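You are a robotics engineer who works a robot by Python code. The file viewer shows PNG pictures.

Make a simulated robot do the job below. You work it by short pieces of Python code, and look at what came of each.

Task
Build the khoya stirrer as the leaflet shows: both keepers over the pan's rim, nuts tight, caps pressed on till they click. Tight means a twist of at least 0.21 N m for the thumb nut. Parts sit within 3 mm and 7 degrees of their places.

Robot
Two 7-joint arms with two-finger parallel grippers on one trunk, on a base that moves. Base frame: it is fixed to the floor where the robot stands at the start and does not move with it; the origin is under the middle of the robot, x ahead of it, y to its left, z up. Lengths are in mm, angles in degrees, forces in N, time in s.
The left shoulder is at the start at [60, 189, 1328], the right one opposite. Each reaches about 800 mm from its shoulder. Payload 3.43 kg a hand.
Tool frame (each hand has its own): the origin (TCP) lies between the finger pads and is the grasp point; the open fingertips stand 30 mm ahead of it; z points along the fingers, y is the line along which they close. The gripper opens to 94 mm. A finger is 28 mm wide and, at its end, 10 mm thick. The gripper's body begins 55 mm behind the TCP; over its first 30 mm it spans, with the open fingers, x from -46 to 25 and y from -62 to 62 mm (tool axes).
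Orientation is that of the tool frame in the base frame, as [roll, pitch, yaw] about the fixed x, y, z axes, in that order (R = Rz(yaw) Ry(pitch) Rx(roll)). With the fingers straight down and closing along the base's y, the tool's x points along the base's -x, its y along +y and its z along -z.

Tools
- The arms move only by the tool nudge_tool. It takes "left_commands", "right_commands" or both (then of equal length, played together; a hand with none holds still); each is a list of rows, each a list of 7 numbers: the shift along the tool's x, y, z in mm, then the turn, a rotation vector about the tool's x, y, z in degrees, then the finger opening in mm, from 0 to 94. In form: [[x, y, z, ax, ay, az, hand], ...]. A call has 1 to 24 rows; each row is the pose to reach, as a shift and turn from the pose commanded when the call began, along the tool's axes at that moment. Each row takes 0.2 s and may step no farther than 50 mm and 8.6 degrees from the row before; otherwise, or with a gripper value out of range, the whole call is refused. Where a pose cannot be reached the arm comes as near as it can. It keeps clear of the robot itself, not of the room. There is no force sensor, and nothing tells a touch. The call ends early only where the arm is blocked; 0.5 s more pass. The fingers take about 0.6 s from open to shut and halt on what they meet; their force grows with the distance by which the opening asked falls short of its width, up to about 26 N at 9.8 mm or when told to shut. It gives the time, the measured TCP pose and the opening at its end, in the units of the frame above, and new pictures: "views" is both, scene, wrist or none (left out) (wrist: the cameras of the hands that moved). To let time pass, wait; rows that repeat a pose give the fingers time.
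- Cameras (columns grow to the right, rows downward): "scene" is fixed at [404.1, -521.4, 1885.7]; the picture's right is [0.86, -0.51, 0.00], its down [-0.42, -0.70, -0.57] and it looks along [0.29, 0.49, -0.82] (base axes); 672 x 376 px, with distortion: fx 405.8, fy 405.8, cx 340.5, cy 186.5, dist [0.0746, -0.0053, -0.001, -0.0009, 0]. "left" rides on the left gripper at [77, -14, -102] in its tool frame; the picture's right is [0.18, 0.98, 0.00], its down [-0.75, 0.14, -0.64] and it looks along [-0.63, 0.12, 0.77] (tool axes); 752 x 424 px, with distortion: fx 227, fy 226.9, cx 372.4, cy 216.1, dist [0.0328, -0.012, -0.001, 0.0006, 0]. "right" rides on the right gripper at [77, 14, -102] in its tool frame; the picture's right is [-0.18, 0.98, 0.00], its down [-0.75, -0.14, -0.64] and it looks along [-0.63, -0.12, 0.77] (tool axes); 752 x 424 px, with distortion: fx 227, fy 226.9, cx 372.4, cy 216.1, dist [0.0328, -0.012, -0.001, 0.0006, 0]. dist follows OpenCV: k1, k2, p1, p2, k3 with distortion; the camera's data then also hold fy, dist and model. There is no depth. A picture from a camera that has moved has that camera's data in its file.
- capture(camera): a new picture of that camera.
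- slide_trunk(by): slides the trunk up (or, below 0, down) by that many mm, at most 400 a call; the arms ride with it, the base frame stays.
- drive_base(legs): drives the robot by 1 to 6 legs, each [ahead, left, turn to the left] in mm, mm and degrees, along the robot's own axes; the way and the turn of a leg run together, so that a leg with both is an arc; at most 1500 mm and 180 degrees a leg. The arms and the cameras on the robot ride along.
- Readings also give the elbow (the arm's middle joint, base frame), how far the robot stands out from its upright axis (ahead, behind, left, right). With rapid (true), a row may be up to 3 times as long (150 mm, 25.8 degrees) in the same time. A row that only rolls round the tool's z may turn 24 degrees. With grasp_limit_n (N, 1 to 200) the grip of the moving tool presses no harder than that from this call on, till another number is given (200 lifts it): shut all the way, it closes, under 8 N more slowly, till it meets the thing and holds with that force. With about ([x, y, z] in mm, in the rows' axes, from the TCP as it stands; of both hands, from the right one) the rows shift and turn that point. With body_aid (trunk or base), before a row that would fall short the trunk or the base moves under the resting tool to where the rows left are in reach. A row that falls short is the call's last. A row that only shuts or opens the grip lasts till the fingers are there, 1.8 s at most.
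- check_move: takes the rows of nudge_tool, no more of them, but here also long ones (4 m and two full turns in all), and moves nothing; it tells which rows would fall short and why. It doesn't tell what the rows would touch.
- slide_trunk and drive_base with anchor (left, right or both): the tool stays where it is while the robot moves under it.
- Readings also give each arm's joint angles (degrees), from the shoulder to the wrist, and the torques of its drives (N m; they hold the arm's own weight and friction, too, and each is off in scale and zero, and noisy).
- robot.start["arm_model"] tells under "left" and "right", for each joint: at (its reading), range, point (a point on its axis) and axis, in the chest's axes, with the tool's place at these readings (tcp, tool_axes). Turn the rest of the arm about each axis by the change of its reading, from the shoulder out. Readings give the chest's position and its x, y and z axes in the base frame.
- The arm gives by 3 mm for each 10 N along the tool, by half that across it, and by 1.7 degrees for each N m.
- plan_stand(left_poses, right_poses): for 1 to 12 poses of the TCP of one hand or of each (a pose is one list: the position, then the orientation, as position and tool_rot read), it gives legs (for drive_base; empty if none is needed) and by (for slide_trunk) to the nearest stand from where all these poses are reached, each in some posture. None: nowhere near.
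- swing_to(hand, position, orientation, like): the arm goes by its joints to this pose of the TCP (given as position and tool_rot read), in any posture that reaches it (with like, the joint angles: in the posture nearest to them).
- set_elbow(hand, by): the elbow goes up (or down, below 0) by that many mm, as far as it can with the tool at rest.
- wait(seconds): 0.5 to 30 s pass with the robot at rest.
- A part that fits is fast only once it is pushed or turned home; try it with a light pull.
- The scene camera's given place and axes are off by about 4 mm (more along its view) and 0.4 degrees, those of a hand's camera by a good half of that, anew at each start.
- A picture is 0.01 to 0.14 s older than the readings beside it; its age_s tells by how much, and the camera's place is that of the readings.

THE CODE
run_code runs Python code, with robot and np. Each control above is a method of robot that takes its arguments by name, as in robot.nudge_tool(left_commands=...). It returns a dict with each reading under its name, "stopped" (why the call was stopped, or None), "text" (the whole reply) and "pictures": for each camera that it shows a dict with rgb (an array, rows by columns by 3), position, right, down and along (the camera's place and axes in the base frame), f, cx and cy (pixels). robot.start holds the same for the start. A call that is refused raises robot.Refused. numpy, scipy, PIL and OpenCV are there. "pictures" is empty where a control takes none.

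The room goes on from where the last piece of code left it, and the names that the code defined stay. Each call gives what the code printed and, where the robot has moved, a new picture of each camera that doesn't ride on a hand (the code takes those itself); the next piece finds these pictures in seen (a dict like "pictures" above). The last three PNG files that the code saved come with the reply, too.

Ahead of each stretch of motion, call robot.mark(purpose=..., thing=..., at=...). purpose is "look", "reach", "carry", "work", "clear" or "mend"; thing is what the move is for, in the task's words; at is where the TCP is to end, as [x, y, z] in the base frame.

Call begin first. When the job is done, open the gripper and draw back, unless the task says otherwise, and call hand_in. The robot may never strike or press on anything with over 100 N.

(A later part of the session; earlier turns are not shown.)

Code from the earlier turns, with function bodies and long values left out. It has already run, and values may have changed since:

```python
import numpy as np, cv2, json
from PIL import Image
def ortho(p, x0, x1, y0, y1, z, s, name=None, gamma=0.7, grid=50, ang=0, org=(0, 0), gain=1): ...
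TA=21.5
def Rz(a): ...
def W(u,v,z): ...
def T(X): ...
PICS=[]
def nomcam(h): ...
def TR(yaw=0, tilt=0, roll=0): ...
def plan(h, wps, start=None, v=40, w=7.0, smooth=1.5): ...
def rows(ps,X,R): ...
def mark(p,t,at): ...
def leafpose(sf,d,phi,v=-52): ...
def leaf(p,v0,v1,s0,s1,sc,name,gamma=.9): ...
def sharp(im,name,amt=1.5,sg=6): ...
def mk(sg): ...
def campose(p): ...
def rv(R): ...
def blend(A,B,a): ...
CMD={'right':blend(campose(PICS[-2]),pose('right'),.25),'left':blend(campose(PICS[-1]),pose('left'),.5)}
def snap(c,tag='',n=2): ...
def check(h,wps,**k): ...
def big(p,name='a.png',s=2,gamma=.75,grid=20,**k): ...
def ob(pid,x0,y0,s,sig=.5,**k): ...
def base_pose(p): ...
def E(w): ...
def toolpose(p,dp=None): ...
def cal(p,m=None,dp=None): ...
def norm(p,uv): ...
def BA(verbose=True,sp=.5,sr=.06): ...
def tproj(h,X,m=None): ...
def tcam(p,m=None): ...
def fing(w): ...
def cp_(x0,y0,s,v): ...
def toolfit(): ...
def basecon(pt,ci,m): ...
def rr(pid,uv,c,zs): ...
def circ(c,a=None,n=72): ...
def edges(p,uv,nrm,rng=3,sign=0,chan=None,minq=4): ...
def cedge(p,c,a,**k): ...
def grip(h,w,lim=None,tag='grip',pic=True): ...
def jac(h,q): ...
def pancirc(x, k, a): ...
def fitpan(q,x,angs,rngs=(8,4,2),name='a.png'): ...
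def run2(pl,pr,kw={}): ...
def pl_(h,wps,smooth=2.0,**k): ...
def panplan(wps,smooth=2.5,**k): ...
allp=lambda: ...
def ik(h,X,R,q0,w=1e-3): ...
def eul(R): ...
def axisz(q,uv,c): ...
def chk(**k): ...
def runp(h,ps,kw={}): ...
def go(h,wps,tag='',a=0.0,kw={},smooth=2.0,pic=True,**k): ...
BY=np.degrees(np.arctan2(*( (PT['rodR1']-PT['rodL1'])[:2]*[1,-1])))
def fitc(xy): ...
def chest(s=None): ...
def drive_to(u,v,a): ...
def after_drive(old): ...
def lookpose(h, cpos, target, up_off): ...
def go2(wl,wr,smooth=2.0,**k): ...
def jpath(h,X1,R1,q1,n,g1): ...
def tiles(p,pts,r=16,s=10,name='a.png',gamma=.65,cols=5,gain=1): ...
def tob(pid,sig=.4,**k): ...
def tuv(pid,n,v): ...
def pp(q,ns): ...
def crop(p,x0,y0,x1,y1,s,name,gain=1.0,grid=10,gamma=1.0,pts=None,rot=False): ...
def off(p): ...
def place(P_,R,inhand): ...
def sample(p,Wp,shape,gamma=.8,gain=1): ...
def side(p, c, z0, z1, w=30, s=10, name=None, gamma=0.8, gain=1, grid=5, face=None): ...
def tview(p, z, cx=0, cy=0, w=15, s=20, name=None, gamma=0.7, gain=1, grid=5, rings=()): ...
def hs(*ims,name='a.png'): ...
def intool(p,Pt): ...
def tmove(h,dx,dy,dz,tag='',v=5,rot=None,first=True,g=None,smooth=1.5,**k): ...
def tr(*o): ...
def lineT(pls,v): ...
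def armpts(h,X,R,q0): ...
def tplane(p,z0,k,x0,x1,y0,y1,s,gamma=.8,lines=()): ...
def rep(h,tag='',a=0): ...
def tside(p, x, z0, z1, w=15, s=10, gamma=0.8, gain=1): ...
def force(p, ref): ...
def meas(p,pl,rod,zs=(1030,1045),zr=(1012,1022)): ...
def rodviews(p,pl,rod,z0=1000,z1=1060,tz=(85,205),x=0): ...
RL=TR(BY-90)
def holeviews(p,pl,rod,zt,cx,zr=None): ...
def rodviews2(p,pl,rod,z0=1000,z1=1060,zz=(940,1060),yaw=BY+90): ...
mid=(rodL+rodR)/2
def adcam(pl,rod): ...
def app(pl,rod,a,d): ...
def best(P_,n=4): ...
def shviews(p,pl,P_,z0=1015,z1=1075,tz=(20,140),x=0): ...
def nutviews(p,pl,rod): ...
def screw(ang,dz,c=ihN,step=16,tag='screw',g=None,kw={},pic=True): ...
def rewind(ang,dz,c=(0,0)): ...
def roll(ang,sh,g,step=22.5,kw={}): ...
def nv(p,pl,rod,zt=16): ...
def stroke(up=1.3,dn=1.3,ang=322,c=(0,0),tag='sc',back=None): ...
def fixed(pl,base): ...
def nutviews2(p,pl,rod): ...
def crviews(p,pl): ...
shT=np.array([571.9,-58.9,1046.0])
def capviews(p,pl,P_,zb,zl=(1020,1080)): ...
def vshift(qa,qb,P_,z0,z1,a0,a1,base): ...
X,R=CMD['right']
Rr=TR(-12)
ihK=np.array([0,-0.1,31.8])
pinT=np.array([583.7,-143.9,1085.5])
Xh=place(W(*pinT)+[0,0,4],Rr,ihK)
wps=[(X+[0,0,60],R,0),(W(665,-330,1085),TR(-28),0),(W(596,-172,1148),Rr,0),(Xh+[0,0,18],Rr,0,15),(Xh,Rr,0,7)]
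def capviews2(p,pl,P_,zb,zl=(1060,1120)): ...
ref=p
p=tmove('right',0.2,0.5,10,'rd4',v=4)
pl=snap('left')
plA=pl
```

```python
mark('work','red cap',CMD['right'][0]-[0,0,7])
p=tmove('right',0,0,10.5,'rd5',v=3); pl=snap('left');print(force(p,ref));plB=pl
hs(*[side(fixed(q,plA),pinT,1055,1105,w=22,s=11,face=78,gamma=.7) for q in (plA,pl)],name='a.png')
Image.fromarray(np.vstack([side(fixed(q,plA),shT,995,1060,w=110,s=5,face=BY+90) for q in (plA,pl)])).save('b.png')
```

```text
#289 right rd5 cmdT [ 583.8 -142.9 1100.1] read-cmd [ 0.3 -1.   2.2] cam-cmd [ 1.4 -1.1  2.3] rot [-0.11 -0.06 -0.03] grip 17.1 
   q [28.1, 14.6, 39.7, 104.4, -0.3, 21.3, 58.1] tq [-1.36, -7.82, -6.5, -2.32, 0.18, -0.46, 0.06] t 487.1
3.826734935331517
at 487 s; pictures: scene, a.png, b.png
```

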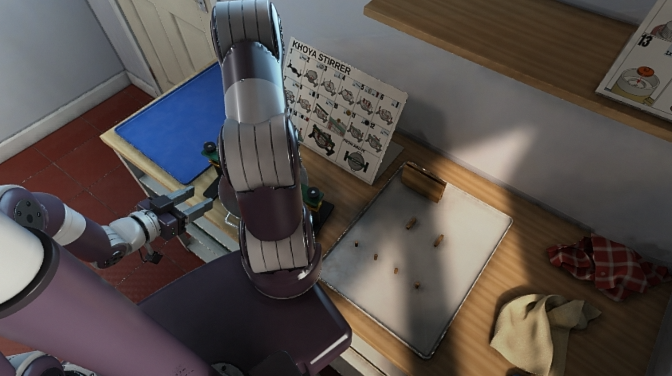

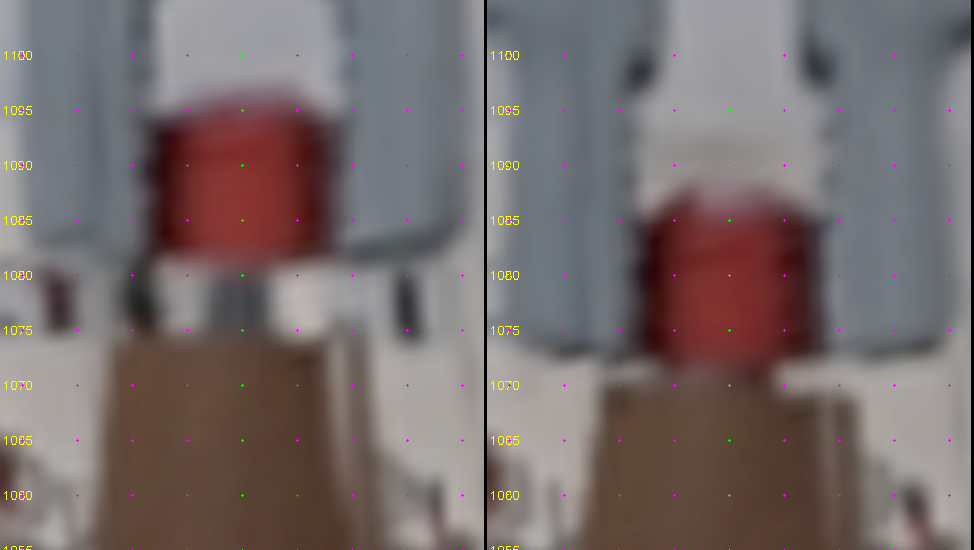

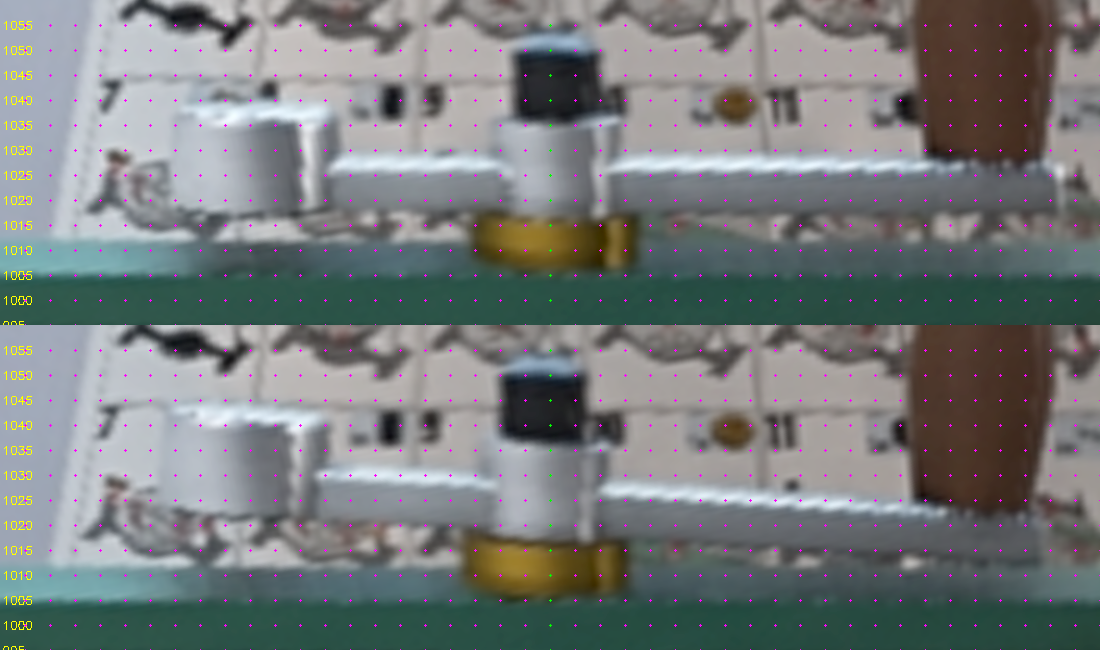

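```python
X,R=CMD['right'];eD=Rz(TA+BY)[:,0];eA=Rz(TA+BY)[:,1]
R2=E(eD*3.3)@R;piv=np.array([0,0,26.])
X2=X+R@piv-2.4*eA-[0,0,3.5]-R2@piv
XR0=(X.copy(),R.copy())
p=go('right',[(X2,R2,0,1.5)],'rd6',smooth=1.2,w=1.5); pl=snap('left');print(force(p,ref));plC=pl
hs(*[side(fixed(q,plA),pinT,1055,1105,w=22,s=11,face=78,gamma=.7) for q in (plB,pl)],name='a.png')
Image.fromarray(np.vstack([side(fixed(q,plA),shT,995,1060,w=110,s=5,face=BY+90) for q in (plB,pl)])).save('b.png')
```

```text
#291 right rd6 cmdT [ 584.5 -146.7 1096.6] read-cmd [-1.4 -1.1  3.3] cam-cmd [ 0.8 -1.7  4.5] rot [ 0.25 -0.29 -0.09] grip 17.1 
   q [30.7, 13.0, 41.5, 105.4, 9.1, 18.1, 46.5] tq [-0.04, -6.82, -5.89, -1.46, -0.04, 0.06, 0.11] t 488.2
6.843340322234815
at 488 s; pictures: scene, a.png, b.png
```

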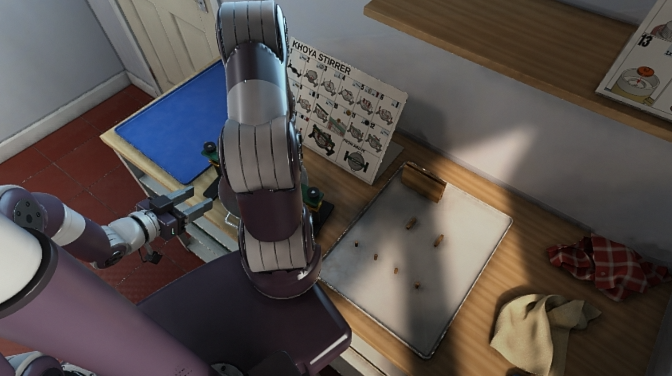

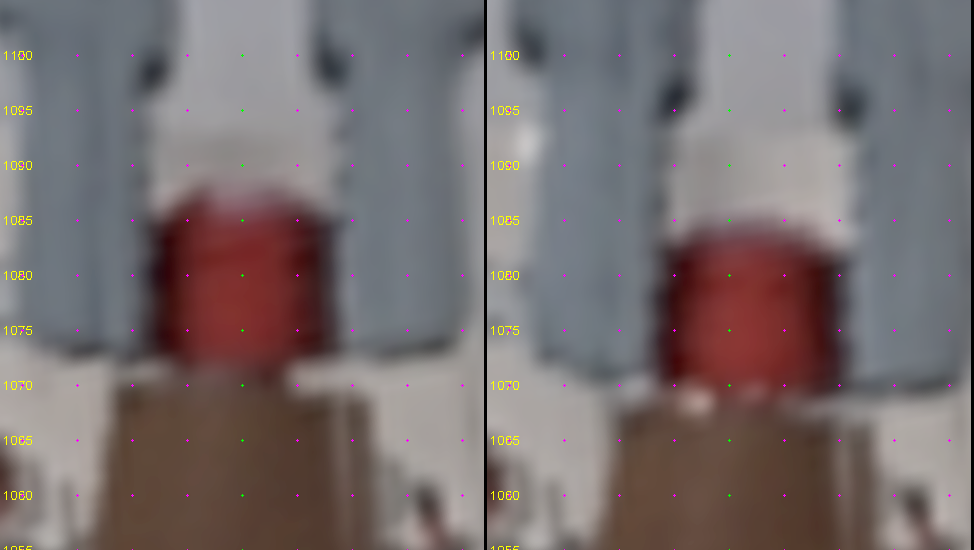

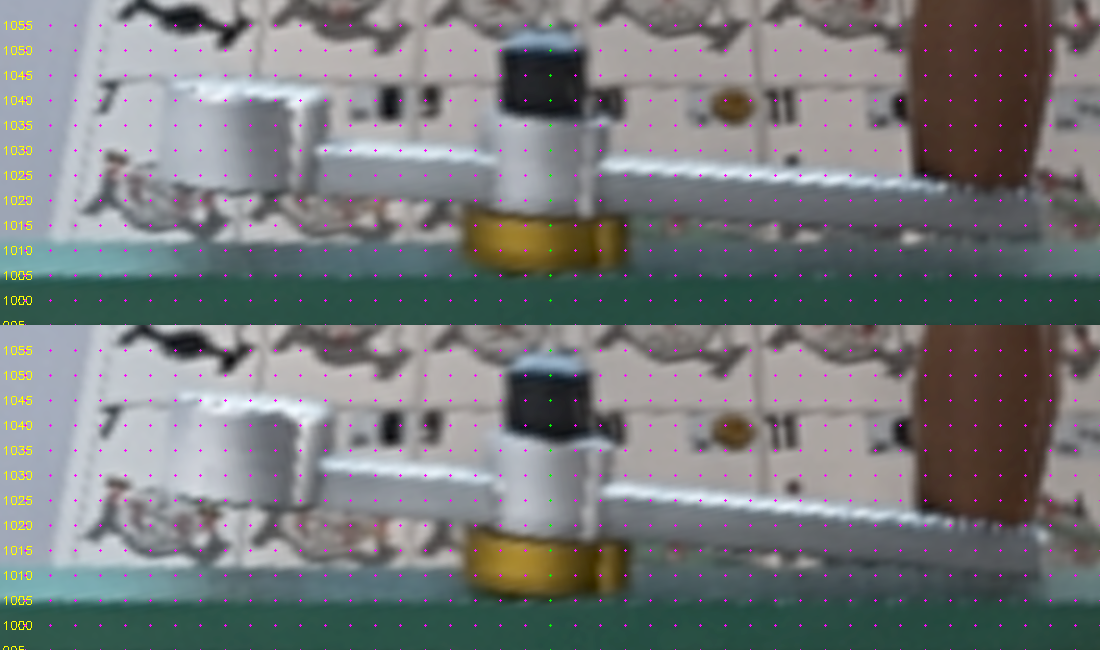

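```python
X,R=CMD['right']
R2=E(eD*1.7)@R
X2=X+R@piv-1.6*eA-[0,0,4.0]-R2@piv
p=go('right',[(X2,R2,0,1.7)],'rd7',smooth=1.2,w=1.5); pl=snap('left');print(force(p,ref));plD=pl
hs(*[side(fixed(q,plA),pinT,1050,1100,w=22,s=11,face=78,gamma=.7) for q in (plC,pl)],name='a.png')
Image.fromarray(np.vstack([side(fixed(q,plA),shT,995,1060,w=110,s=5,face=BY+90) for q in (plC,pl)])).save('b.png')
```

```text
#293 right rd7 cmdT [ 584.9 -149.  1092.5] read-cmd [-1.  -0.8  3.8] cam-cmd [ 0.9 -0.6  5.1] rot [ 0.45 -0.19  0.03] grip 17.1 
   q [31.8, 12.1, 43.4, 105.1, 15.1, 17.0, 39.7] tq [-0.79, -5.86, -4.53, -1.65, 0.18, -0.07, 0.0] t 489.4
10.187639030961758
at 489 s; pictures: scene, a.png, b.png
```

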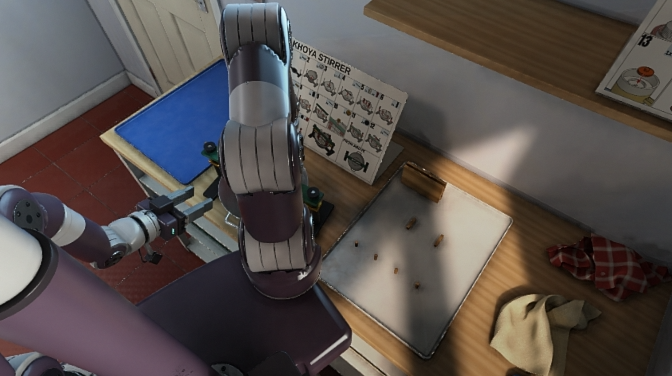

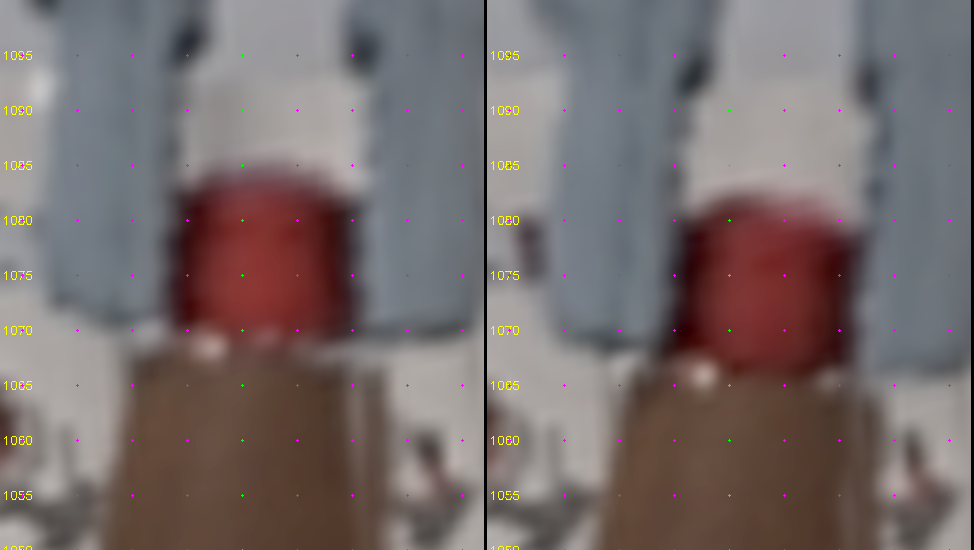

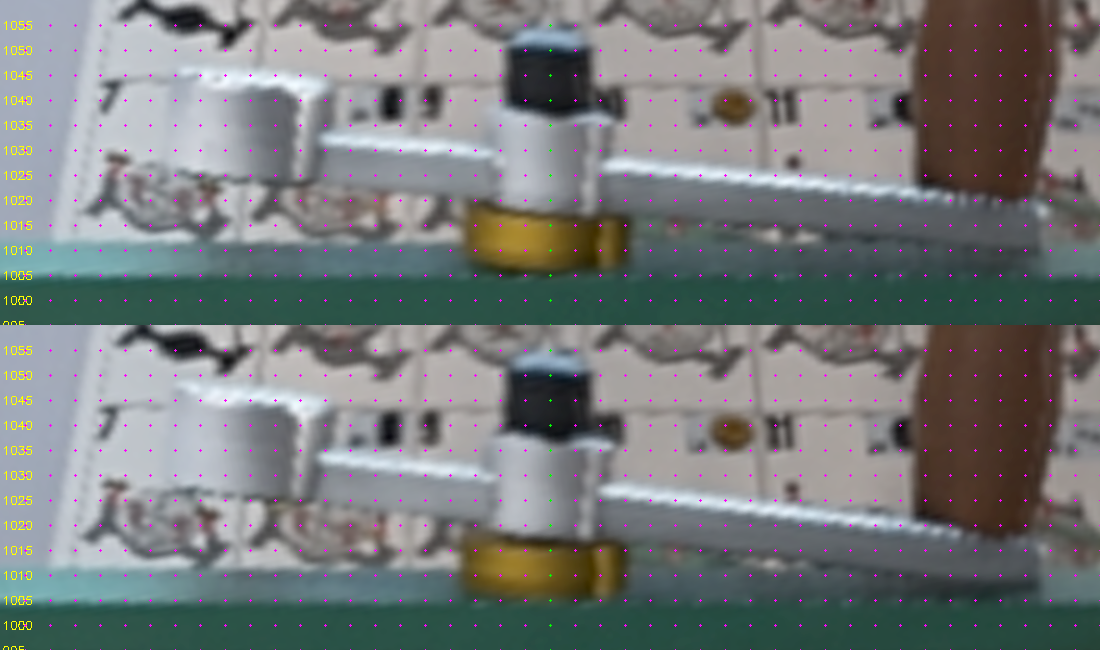

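```python
X,R=CMD['right']
p=go('right',[(X-[0,0,3.0]-0.2*eA,R,0,1.7)],'rd8',smooth=1.2); pl=snap('left');print(force(p,ref));plE=pl
hs(*[side(fixed(q,plA),pinT,1050,1100,w=22,s=11,face=78,gamma=.7) for q in (plD,pl)],name='a.png')
hs(*[tview(q,31,0,0,w=20,s=13,rings=[(1,-0.1,8.85)],gamma=.55) for q in (PICS[291],PICS[293],p)],name='b.png')
```

```text
#295 right rd8 cmdT [ 585.  -149.2 1089.5] read-cmd [-0.9 -0.6  7.4] cam-cmd [ 1.5 -0.4  8. ] rot [ 0.47 -0.23  0.09] grip 17.1 
   q [31.9, 12.3, 43.4, 104.8, 15.1, 17.0, 39.5] tq [-0.63, -3.7, -2.64, -0.2, 0.15, -0.2, 0.04] t 490.1
17.211197275576016
at 490 s; pictures: scene, a.png, b.png
```

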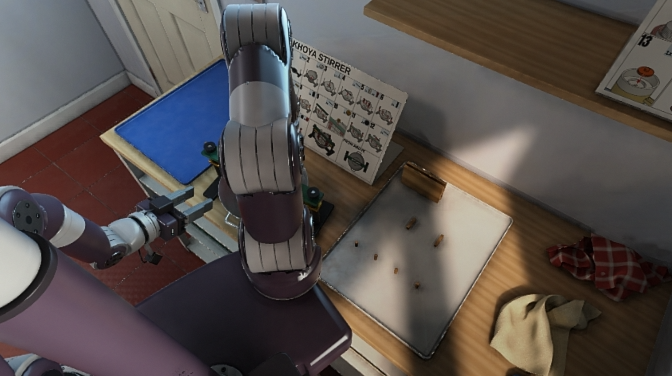

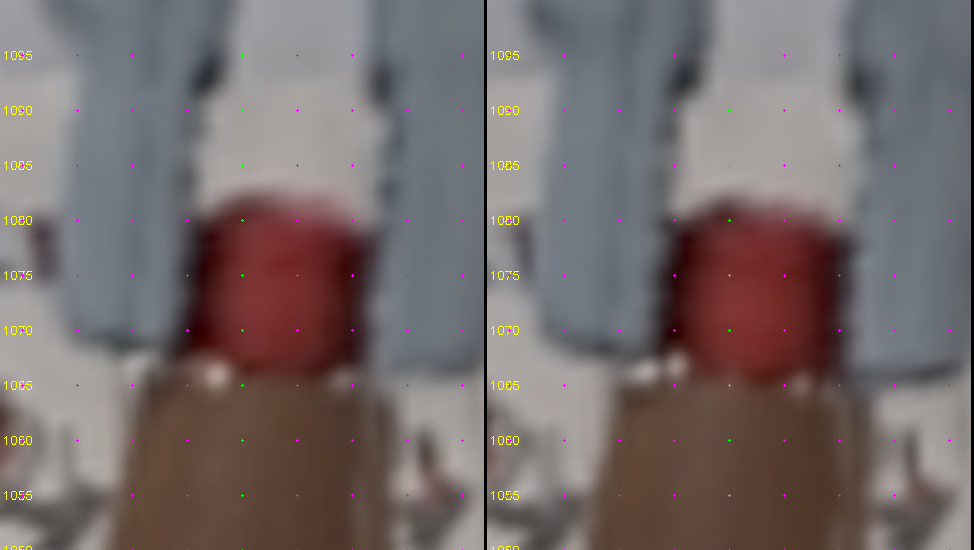

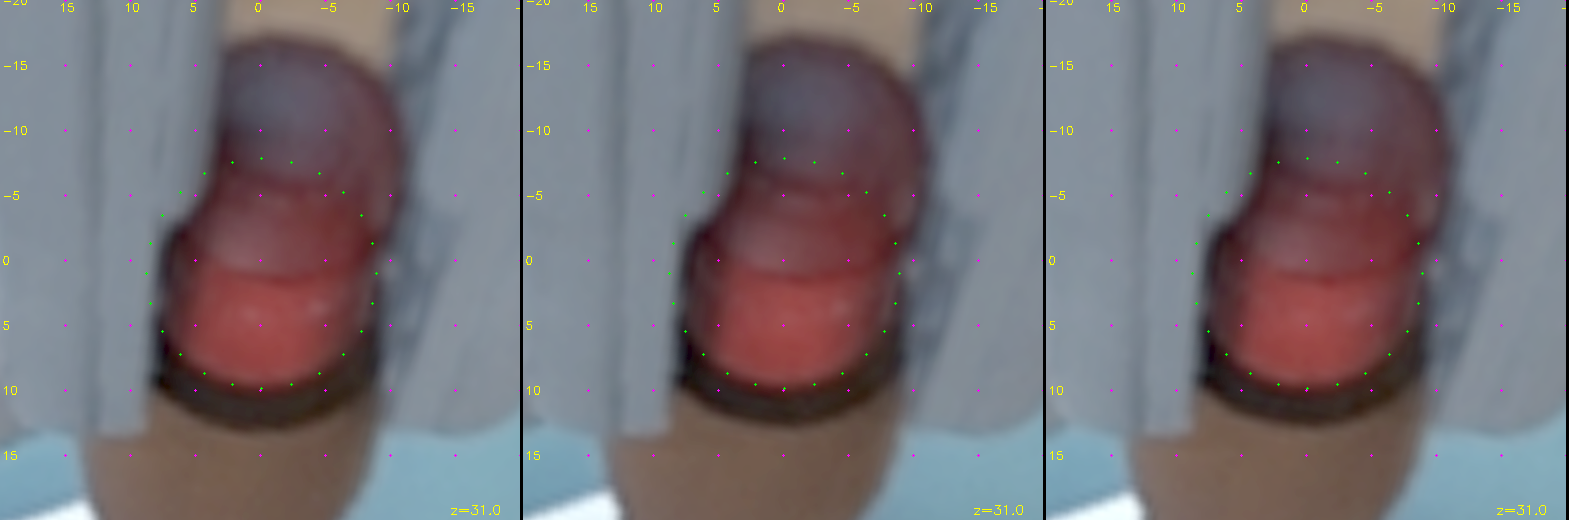

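```python
X,R=CMD['right'];X0,R0=XR0
wps=[(X+[0,0,5.5],R,0,3),(X0+[0,0,4.2],R0,0,3),(X0+[0,0,6.9],R0,0,2)]
p=go('right',wps,'rd9',smooth=1.2,w=2); pl=snap('left');print(force(p,ref));plF=pl
hs(*[side(fixed(q,plA),pinT,1055,1105,w=22,s=11,face=78,gamma=.7) for q in (plA,pl)],name='a.png')
Image.fromarray(np.vstack([side(fixed(q,plA),shT,995,1060,w=110,s=5,face=BY+90) for q in (plA,pl)])).save('b.png')
hs(*[tview(q,31,0,0,w=20,s=13,rings=[(1,-0.1,8.85)],gamma=.55) for q in (PICS[295],p)],name='c.png')
```

```text
#297 right rd9 cmdT [ 583.8 -142.9 1107. ] read-cmd [-0.5  0.7 -0.6] cam-cmd [ 0.1  0.2 -0.1] rot [-0.01 -0.18 -0.04] grip 17.1 
   q [28.0, 14.2, 38.8, 105.1, -0.4, 21.8, 58.2] tq [0.63, -9.97, -7.92, -2.4, 0.05, 0.19, 0.01] t 492.3
-1.7053878649622753
at 492 s; pictures: scene, a.png, b.png, c.png
```

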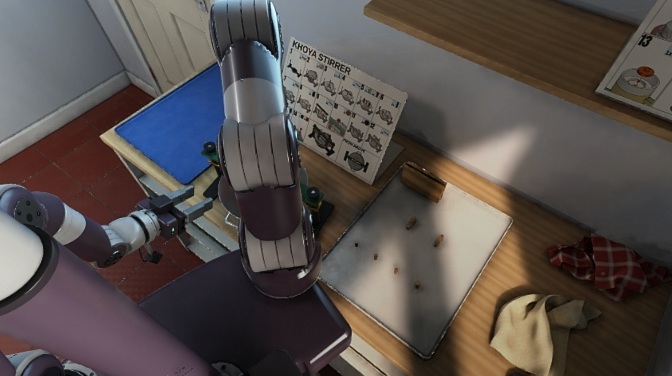

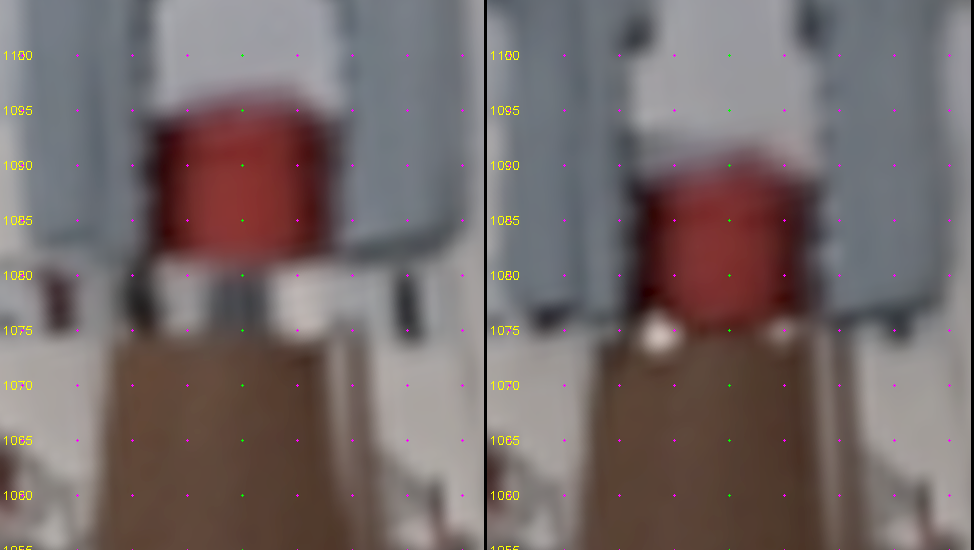

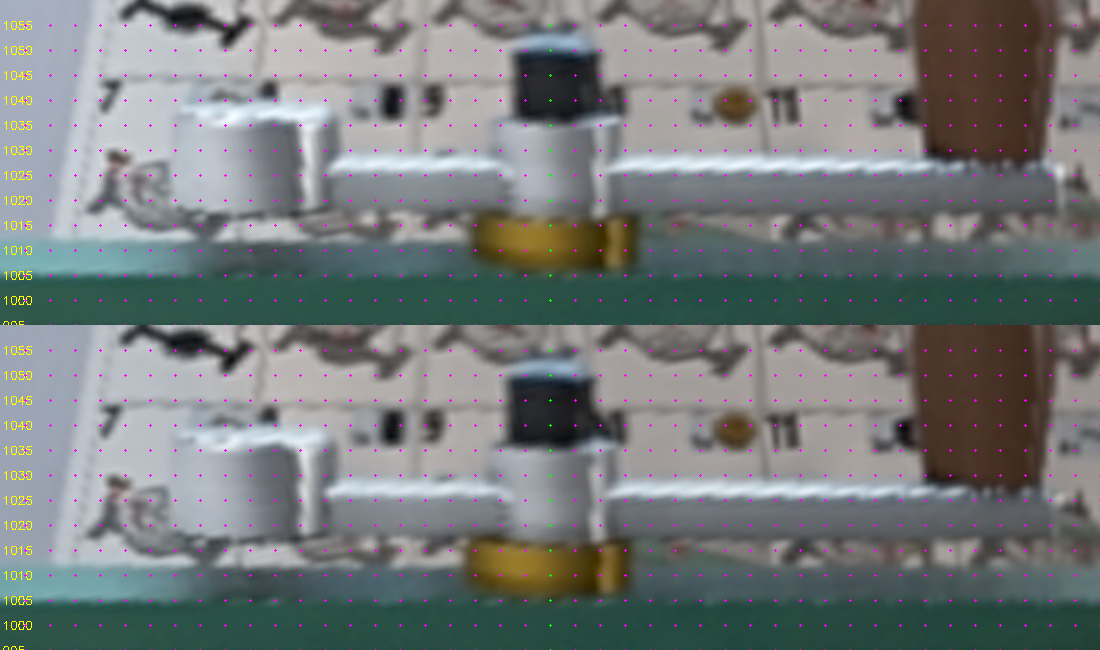

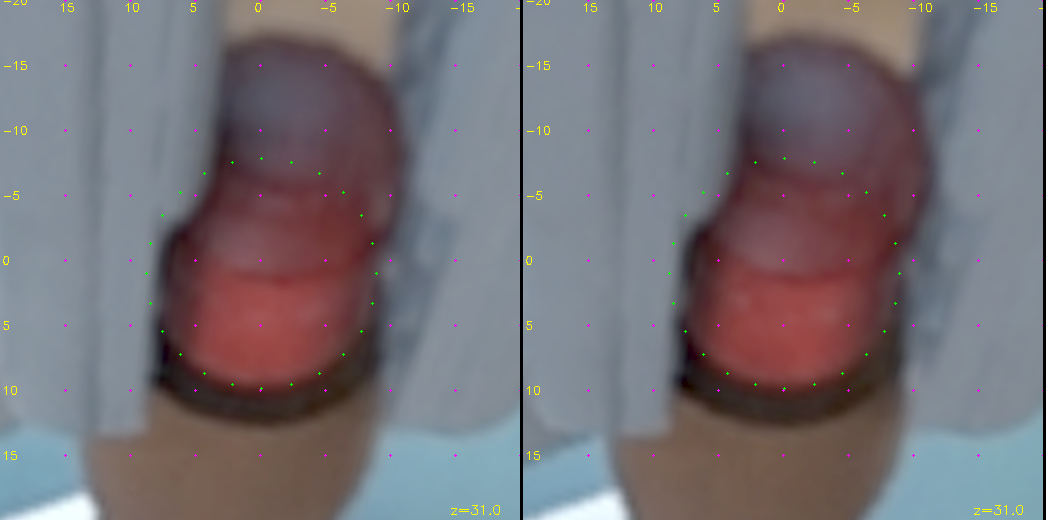

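```python
p=tmove('right',0,0,-2.6,'rd10',v=2); pl=snap('left');print(force(p,ref));plG=pl
hs(*[side(fixed(q,plA),pinT,1055,1105,w=22,s=11,face=78,gamma=.7) for q in (plF,pl)],name='a.png')
for name,P_,z0,z1,a0,a1 in [('crank end',shT,1014,1033,-68,-50),('bridge',shT,988,1010,25,45)]:
    print(name,vshift(plF,plG,P_,z0,z1,a0,a1,plA))
hs(*[tview(q,31,0,0,w=20,s=13,rings=[(1,-0.1,8.85)],gamma=.55) for q in (PICS[297],p)],name='c.png')
```

```text
#299 right rd10 cmdT [ 583.8 -142.9 1109.6] read-cmd [ 0.5  1.1 -0.2] cam-cmd [ 0.2  0.2 -0. ] rot [-0.28 -0.06  0.02] grip 17.1 
   q [27.8, 13.9, 38.5, 105.2, -0.8, 22.5, 58.7] tq [0.04, -10.25, -8.53, -2.96, 0.08, 0.1, 0.02] t 493.0
-3.38745475943036
crank end 1.95
bridge 0.15
at 493 s; pictures: scene, a.png, c.png
```

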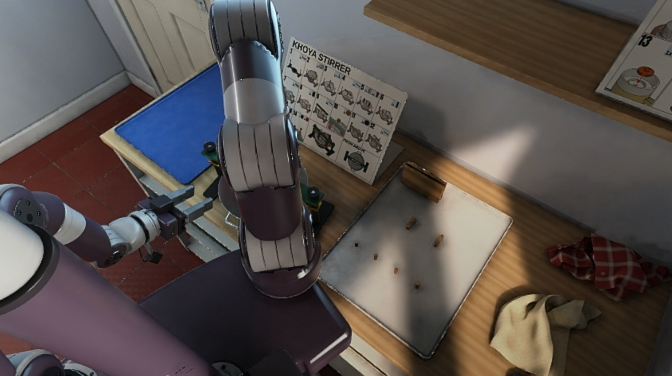

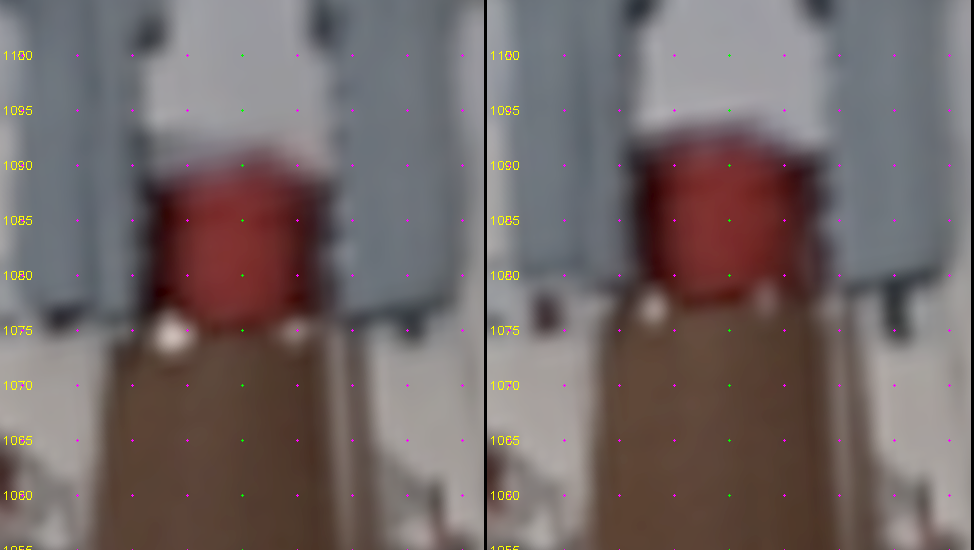

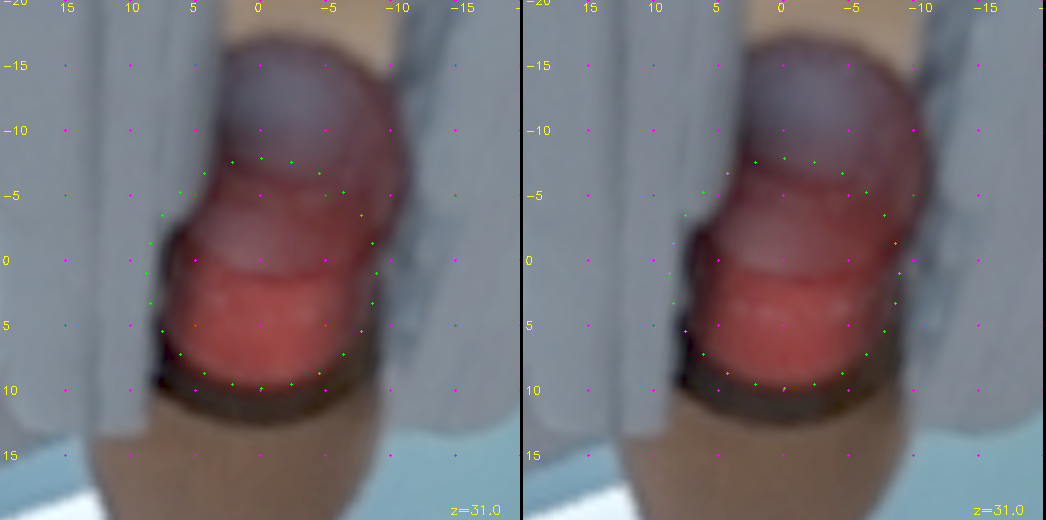

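```python
X,R=CMD['right']
go('right',[(X-[0,0,3.0],R,0,2.5)],pic=False,smooth=1)
X,R=CMD['right']
Xe=W(600,-400,1170)
mark('clear','red cap',Xe)
grip('right',40,pic=False)
XL,RLf=CMD['left']
go2([(XL,RLf,50,1)]*10+[(XL,RLf,94,1)]*10,[(X+[0,0,55],R,60),(W(592,-260,1172),TR(0),94),(Xe,TR(10),94)])
p=rep('right','end',a=.5);pl=snap('left',n=4);s_=snap('scene',n=4)
side(cal(pl),np.array([572.35,-57.9]),900,1105,w=215,s=3.4,face=BY+90,name='a.png',gamma=.7,grid=25)
ortho(cal(s_),-190,190,-230,230,1020,2.6,name='b.png',grid=50,ang=TA+BY,org=W(*mid)[:2],gamma=.6)
Image.fromarray(p['rgb']).resize((1504,848),Image.BICUBIC).save('c.png')
```

```text
#301 right end cmdT [ 600. -400. 1170.] read-cmd [-1.7 -0.   0. ] cam-cmd [-0.9 -0.9  0.6] rot [ 0.28  0.01 -0.15] grip 92.9 
   q [80.6, -5.6, 36.9, 124.4, 0.7, 24.4, -17.3] tq [-0.33, -6.04, -6.5, -2.1, 0.03, 0.0, 0.07] t 496.9
at 497 s; pictures: scene, a.png, b.png, c.png
```

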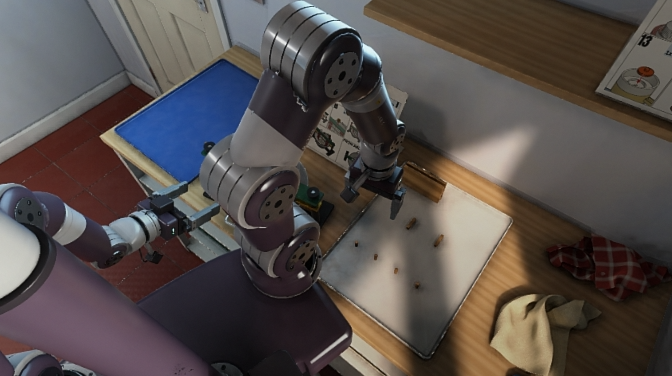

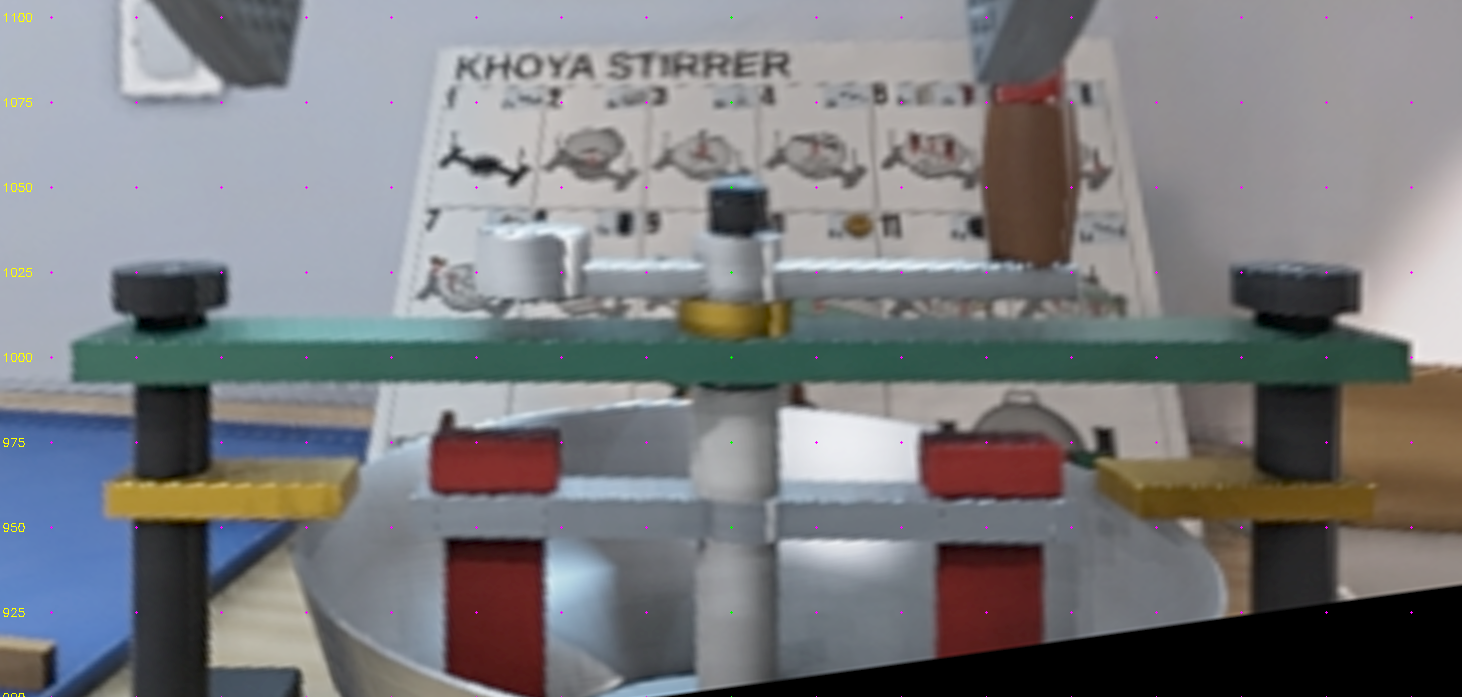

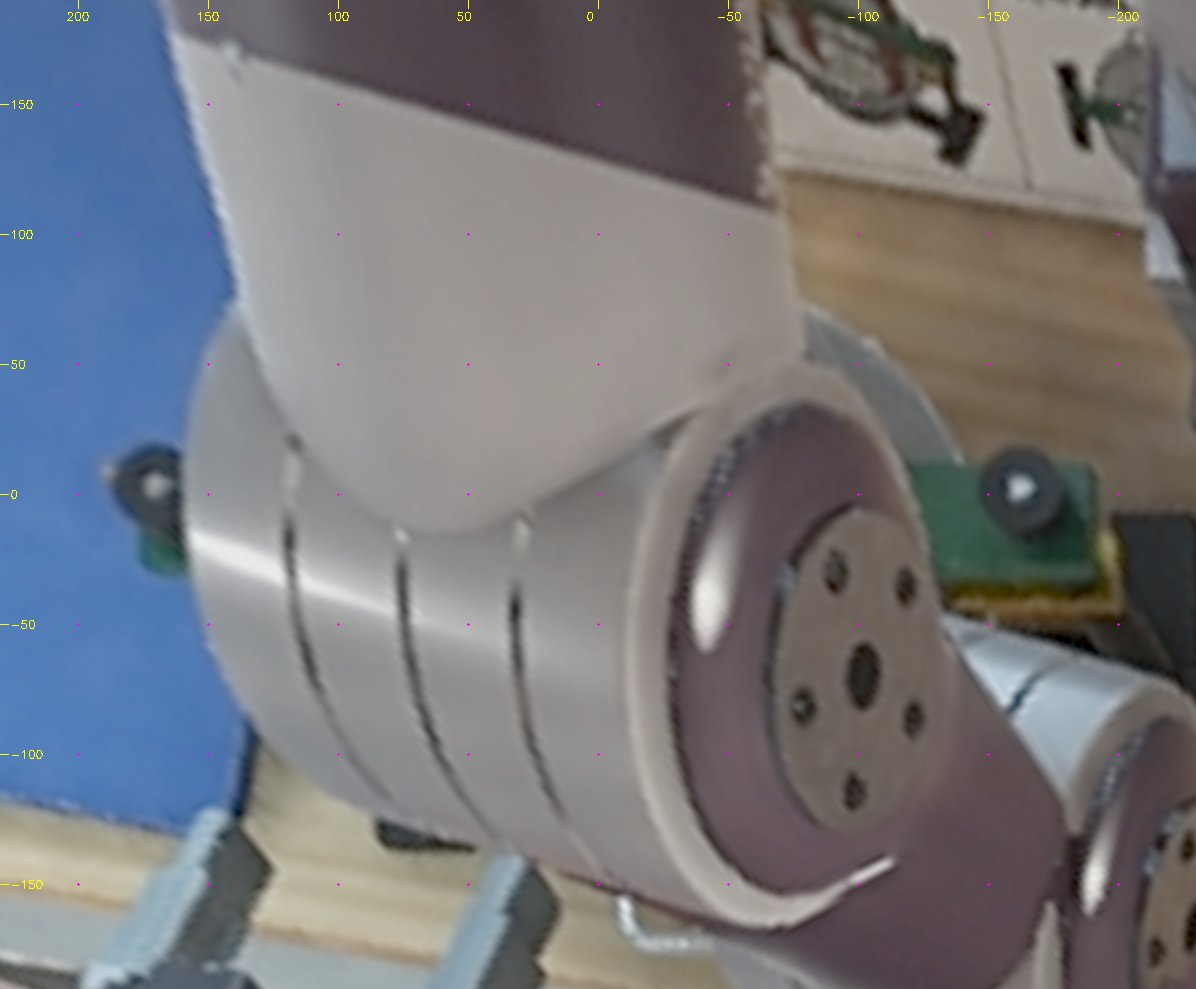

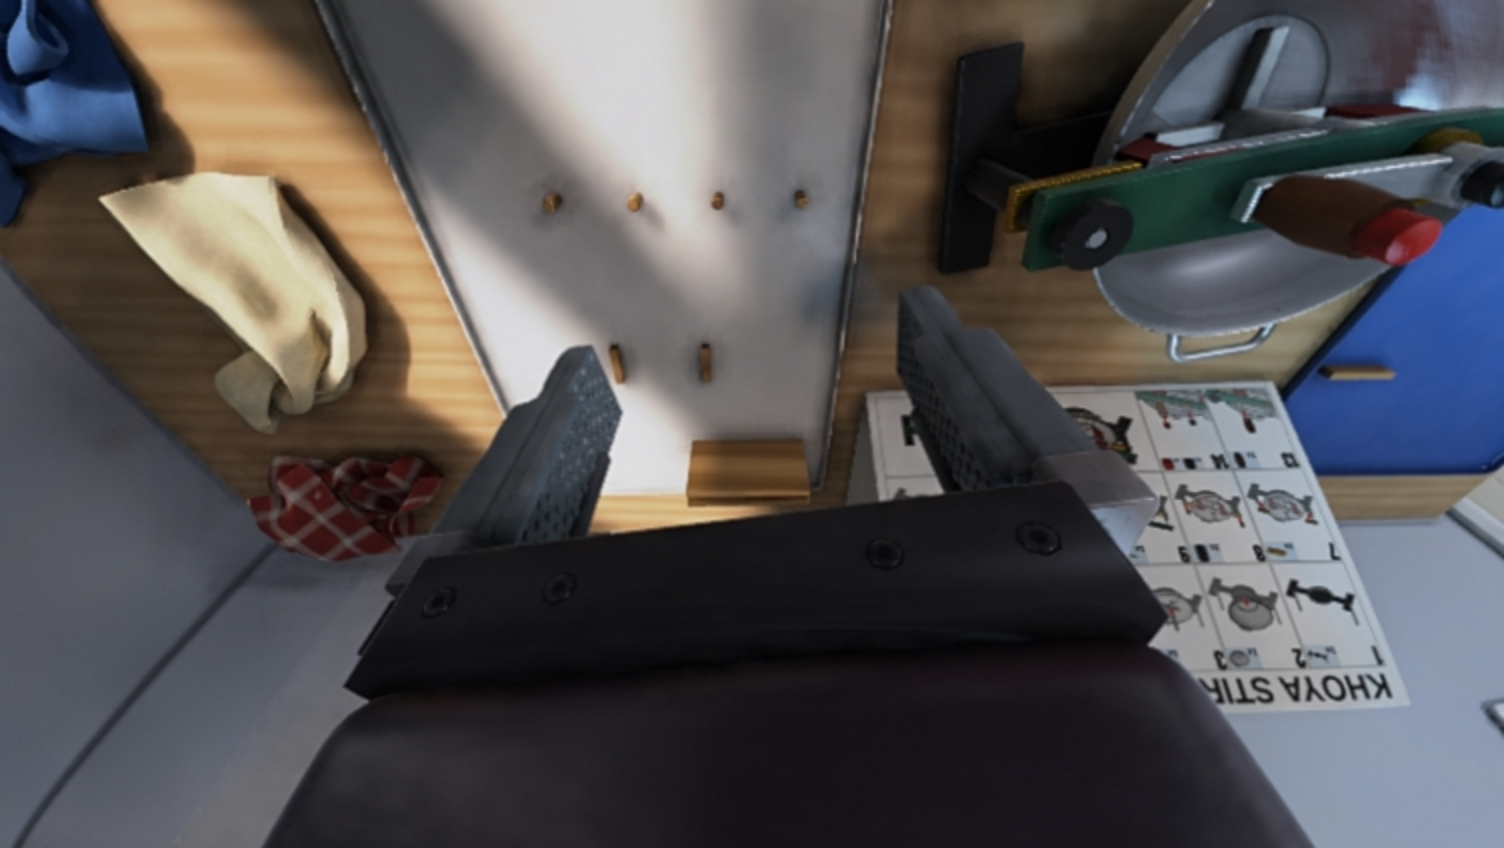

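```python
o=W(*mid)[:2]
a=ortho(cal(p),-45,45,-200,10,1027.7,5,grid=10,ang=TA+BY,org=o,gamma=.55)
b=ortho(cal(p),-45,45,-200,10,967,5,grid=10,ang=TA+BY,org=o,gamma=.55)
Image.fromarray(np.vstack([a,b])).save('a.png')
a=ortho(cal(pl),-45,45,95,200,967,5,grid=10,ang=TA+BY,org=o,gamma=.6);b=ortho(cal(pl),-45,45,-200,-95,967,5,grid=10,ang=TA+BY,org=o,gamma=.6)
hs(a,b,name='b.png')
q=PICS[247]['rgb'];Image.fromarray(np.rot90(q[0:290,490:752],1)).resize((1160,1048),Image.BICUBIC).save('c.png')
```

```text
at 497 s; pictures: a.png, b.png, c.png
```

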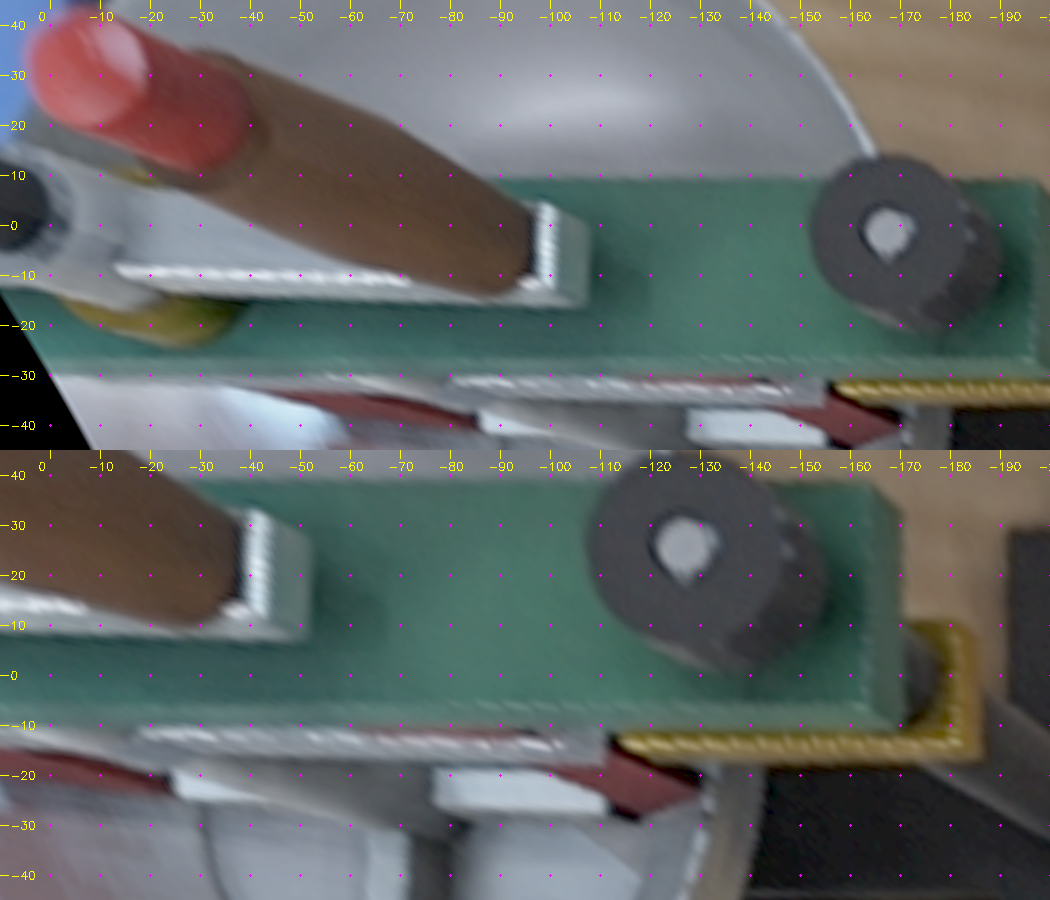

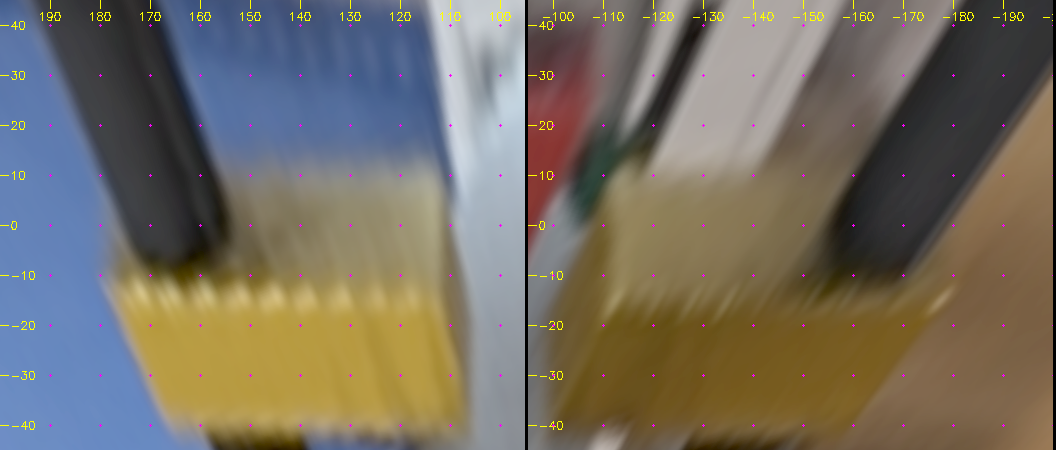

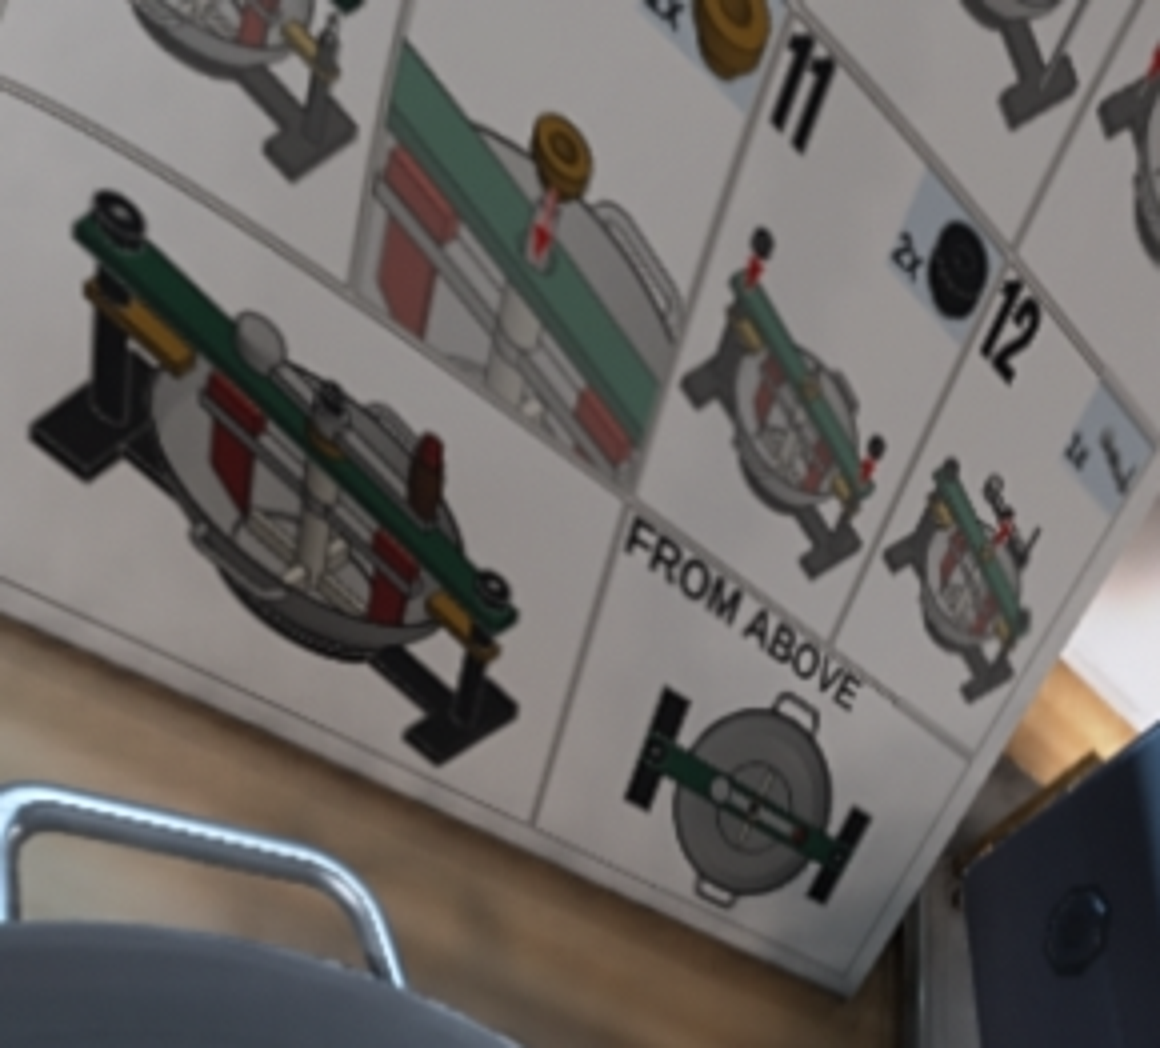

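```python
X,R=CMD['right']
Xg=W(587.3,-142.8,1078)
mark('mend','crank',Xg)
wps=[(W(592,-230,1160),TR(-55),60),(Xg+[0,0,62],RL,48,25),(Xg,RL,48,16)]
p=go('right',wps,'al1',a=.5);pl=snap('left')
zb=intool(p,[587,-143,1008.7])[2];zc=intool(p,[587,-143,1027.7])[2]
hs(tview(p,zb,30,0,w=45,s=7,gamma=.6),tview(p,zc,30,0,w=45,s=7,gamma=.6),name='a.png')
hs(tview(p,intool(p,[587,-143,1074.3])[2],0,0,w=28,s=12,gamma=.6),name='b.png')
```

```text
#304 right al1 cmdT [ 587.3 -142.8 1078. ] read-cmd [-0.8 -0.3 -1.2] cam-cmd [-0.2 -0.7  0.4] rot [0.15 0.17 0.22] grip 48.7 
   q [28.8, 20.0, 39.8, 102.9, 0.8, 17.2, 123.9] tq [0.22, -9.47, -7.98, -2.18, 0.01, 0.09, 0.02] t 501.1
at 501 s; pictures: scene, a.png, b.png
```

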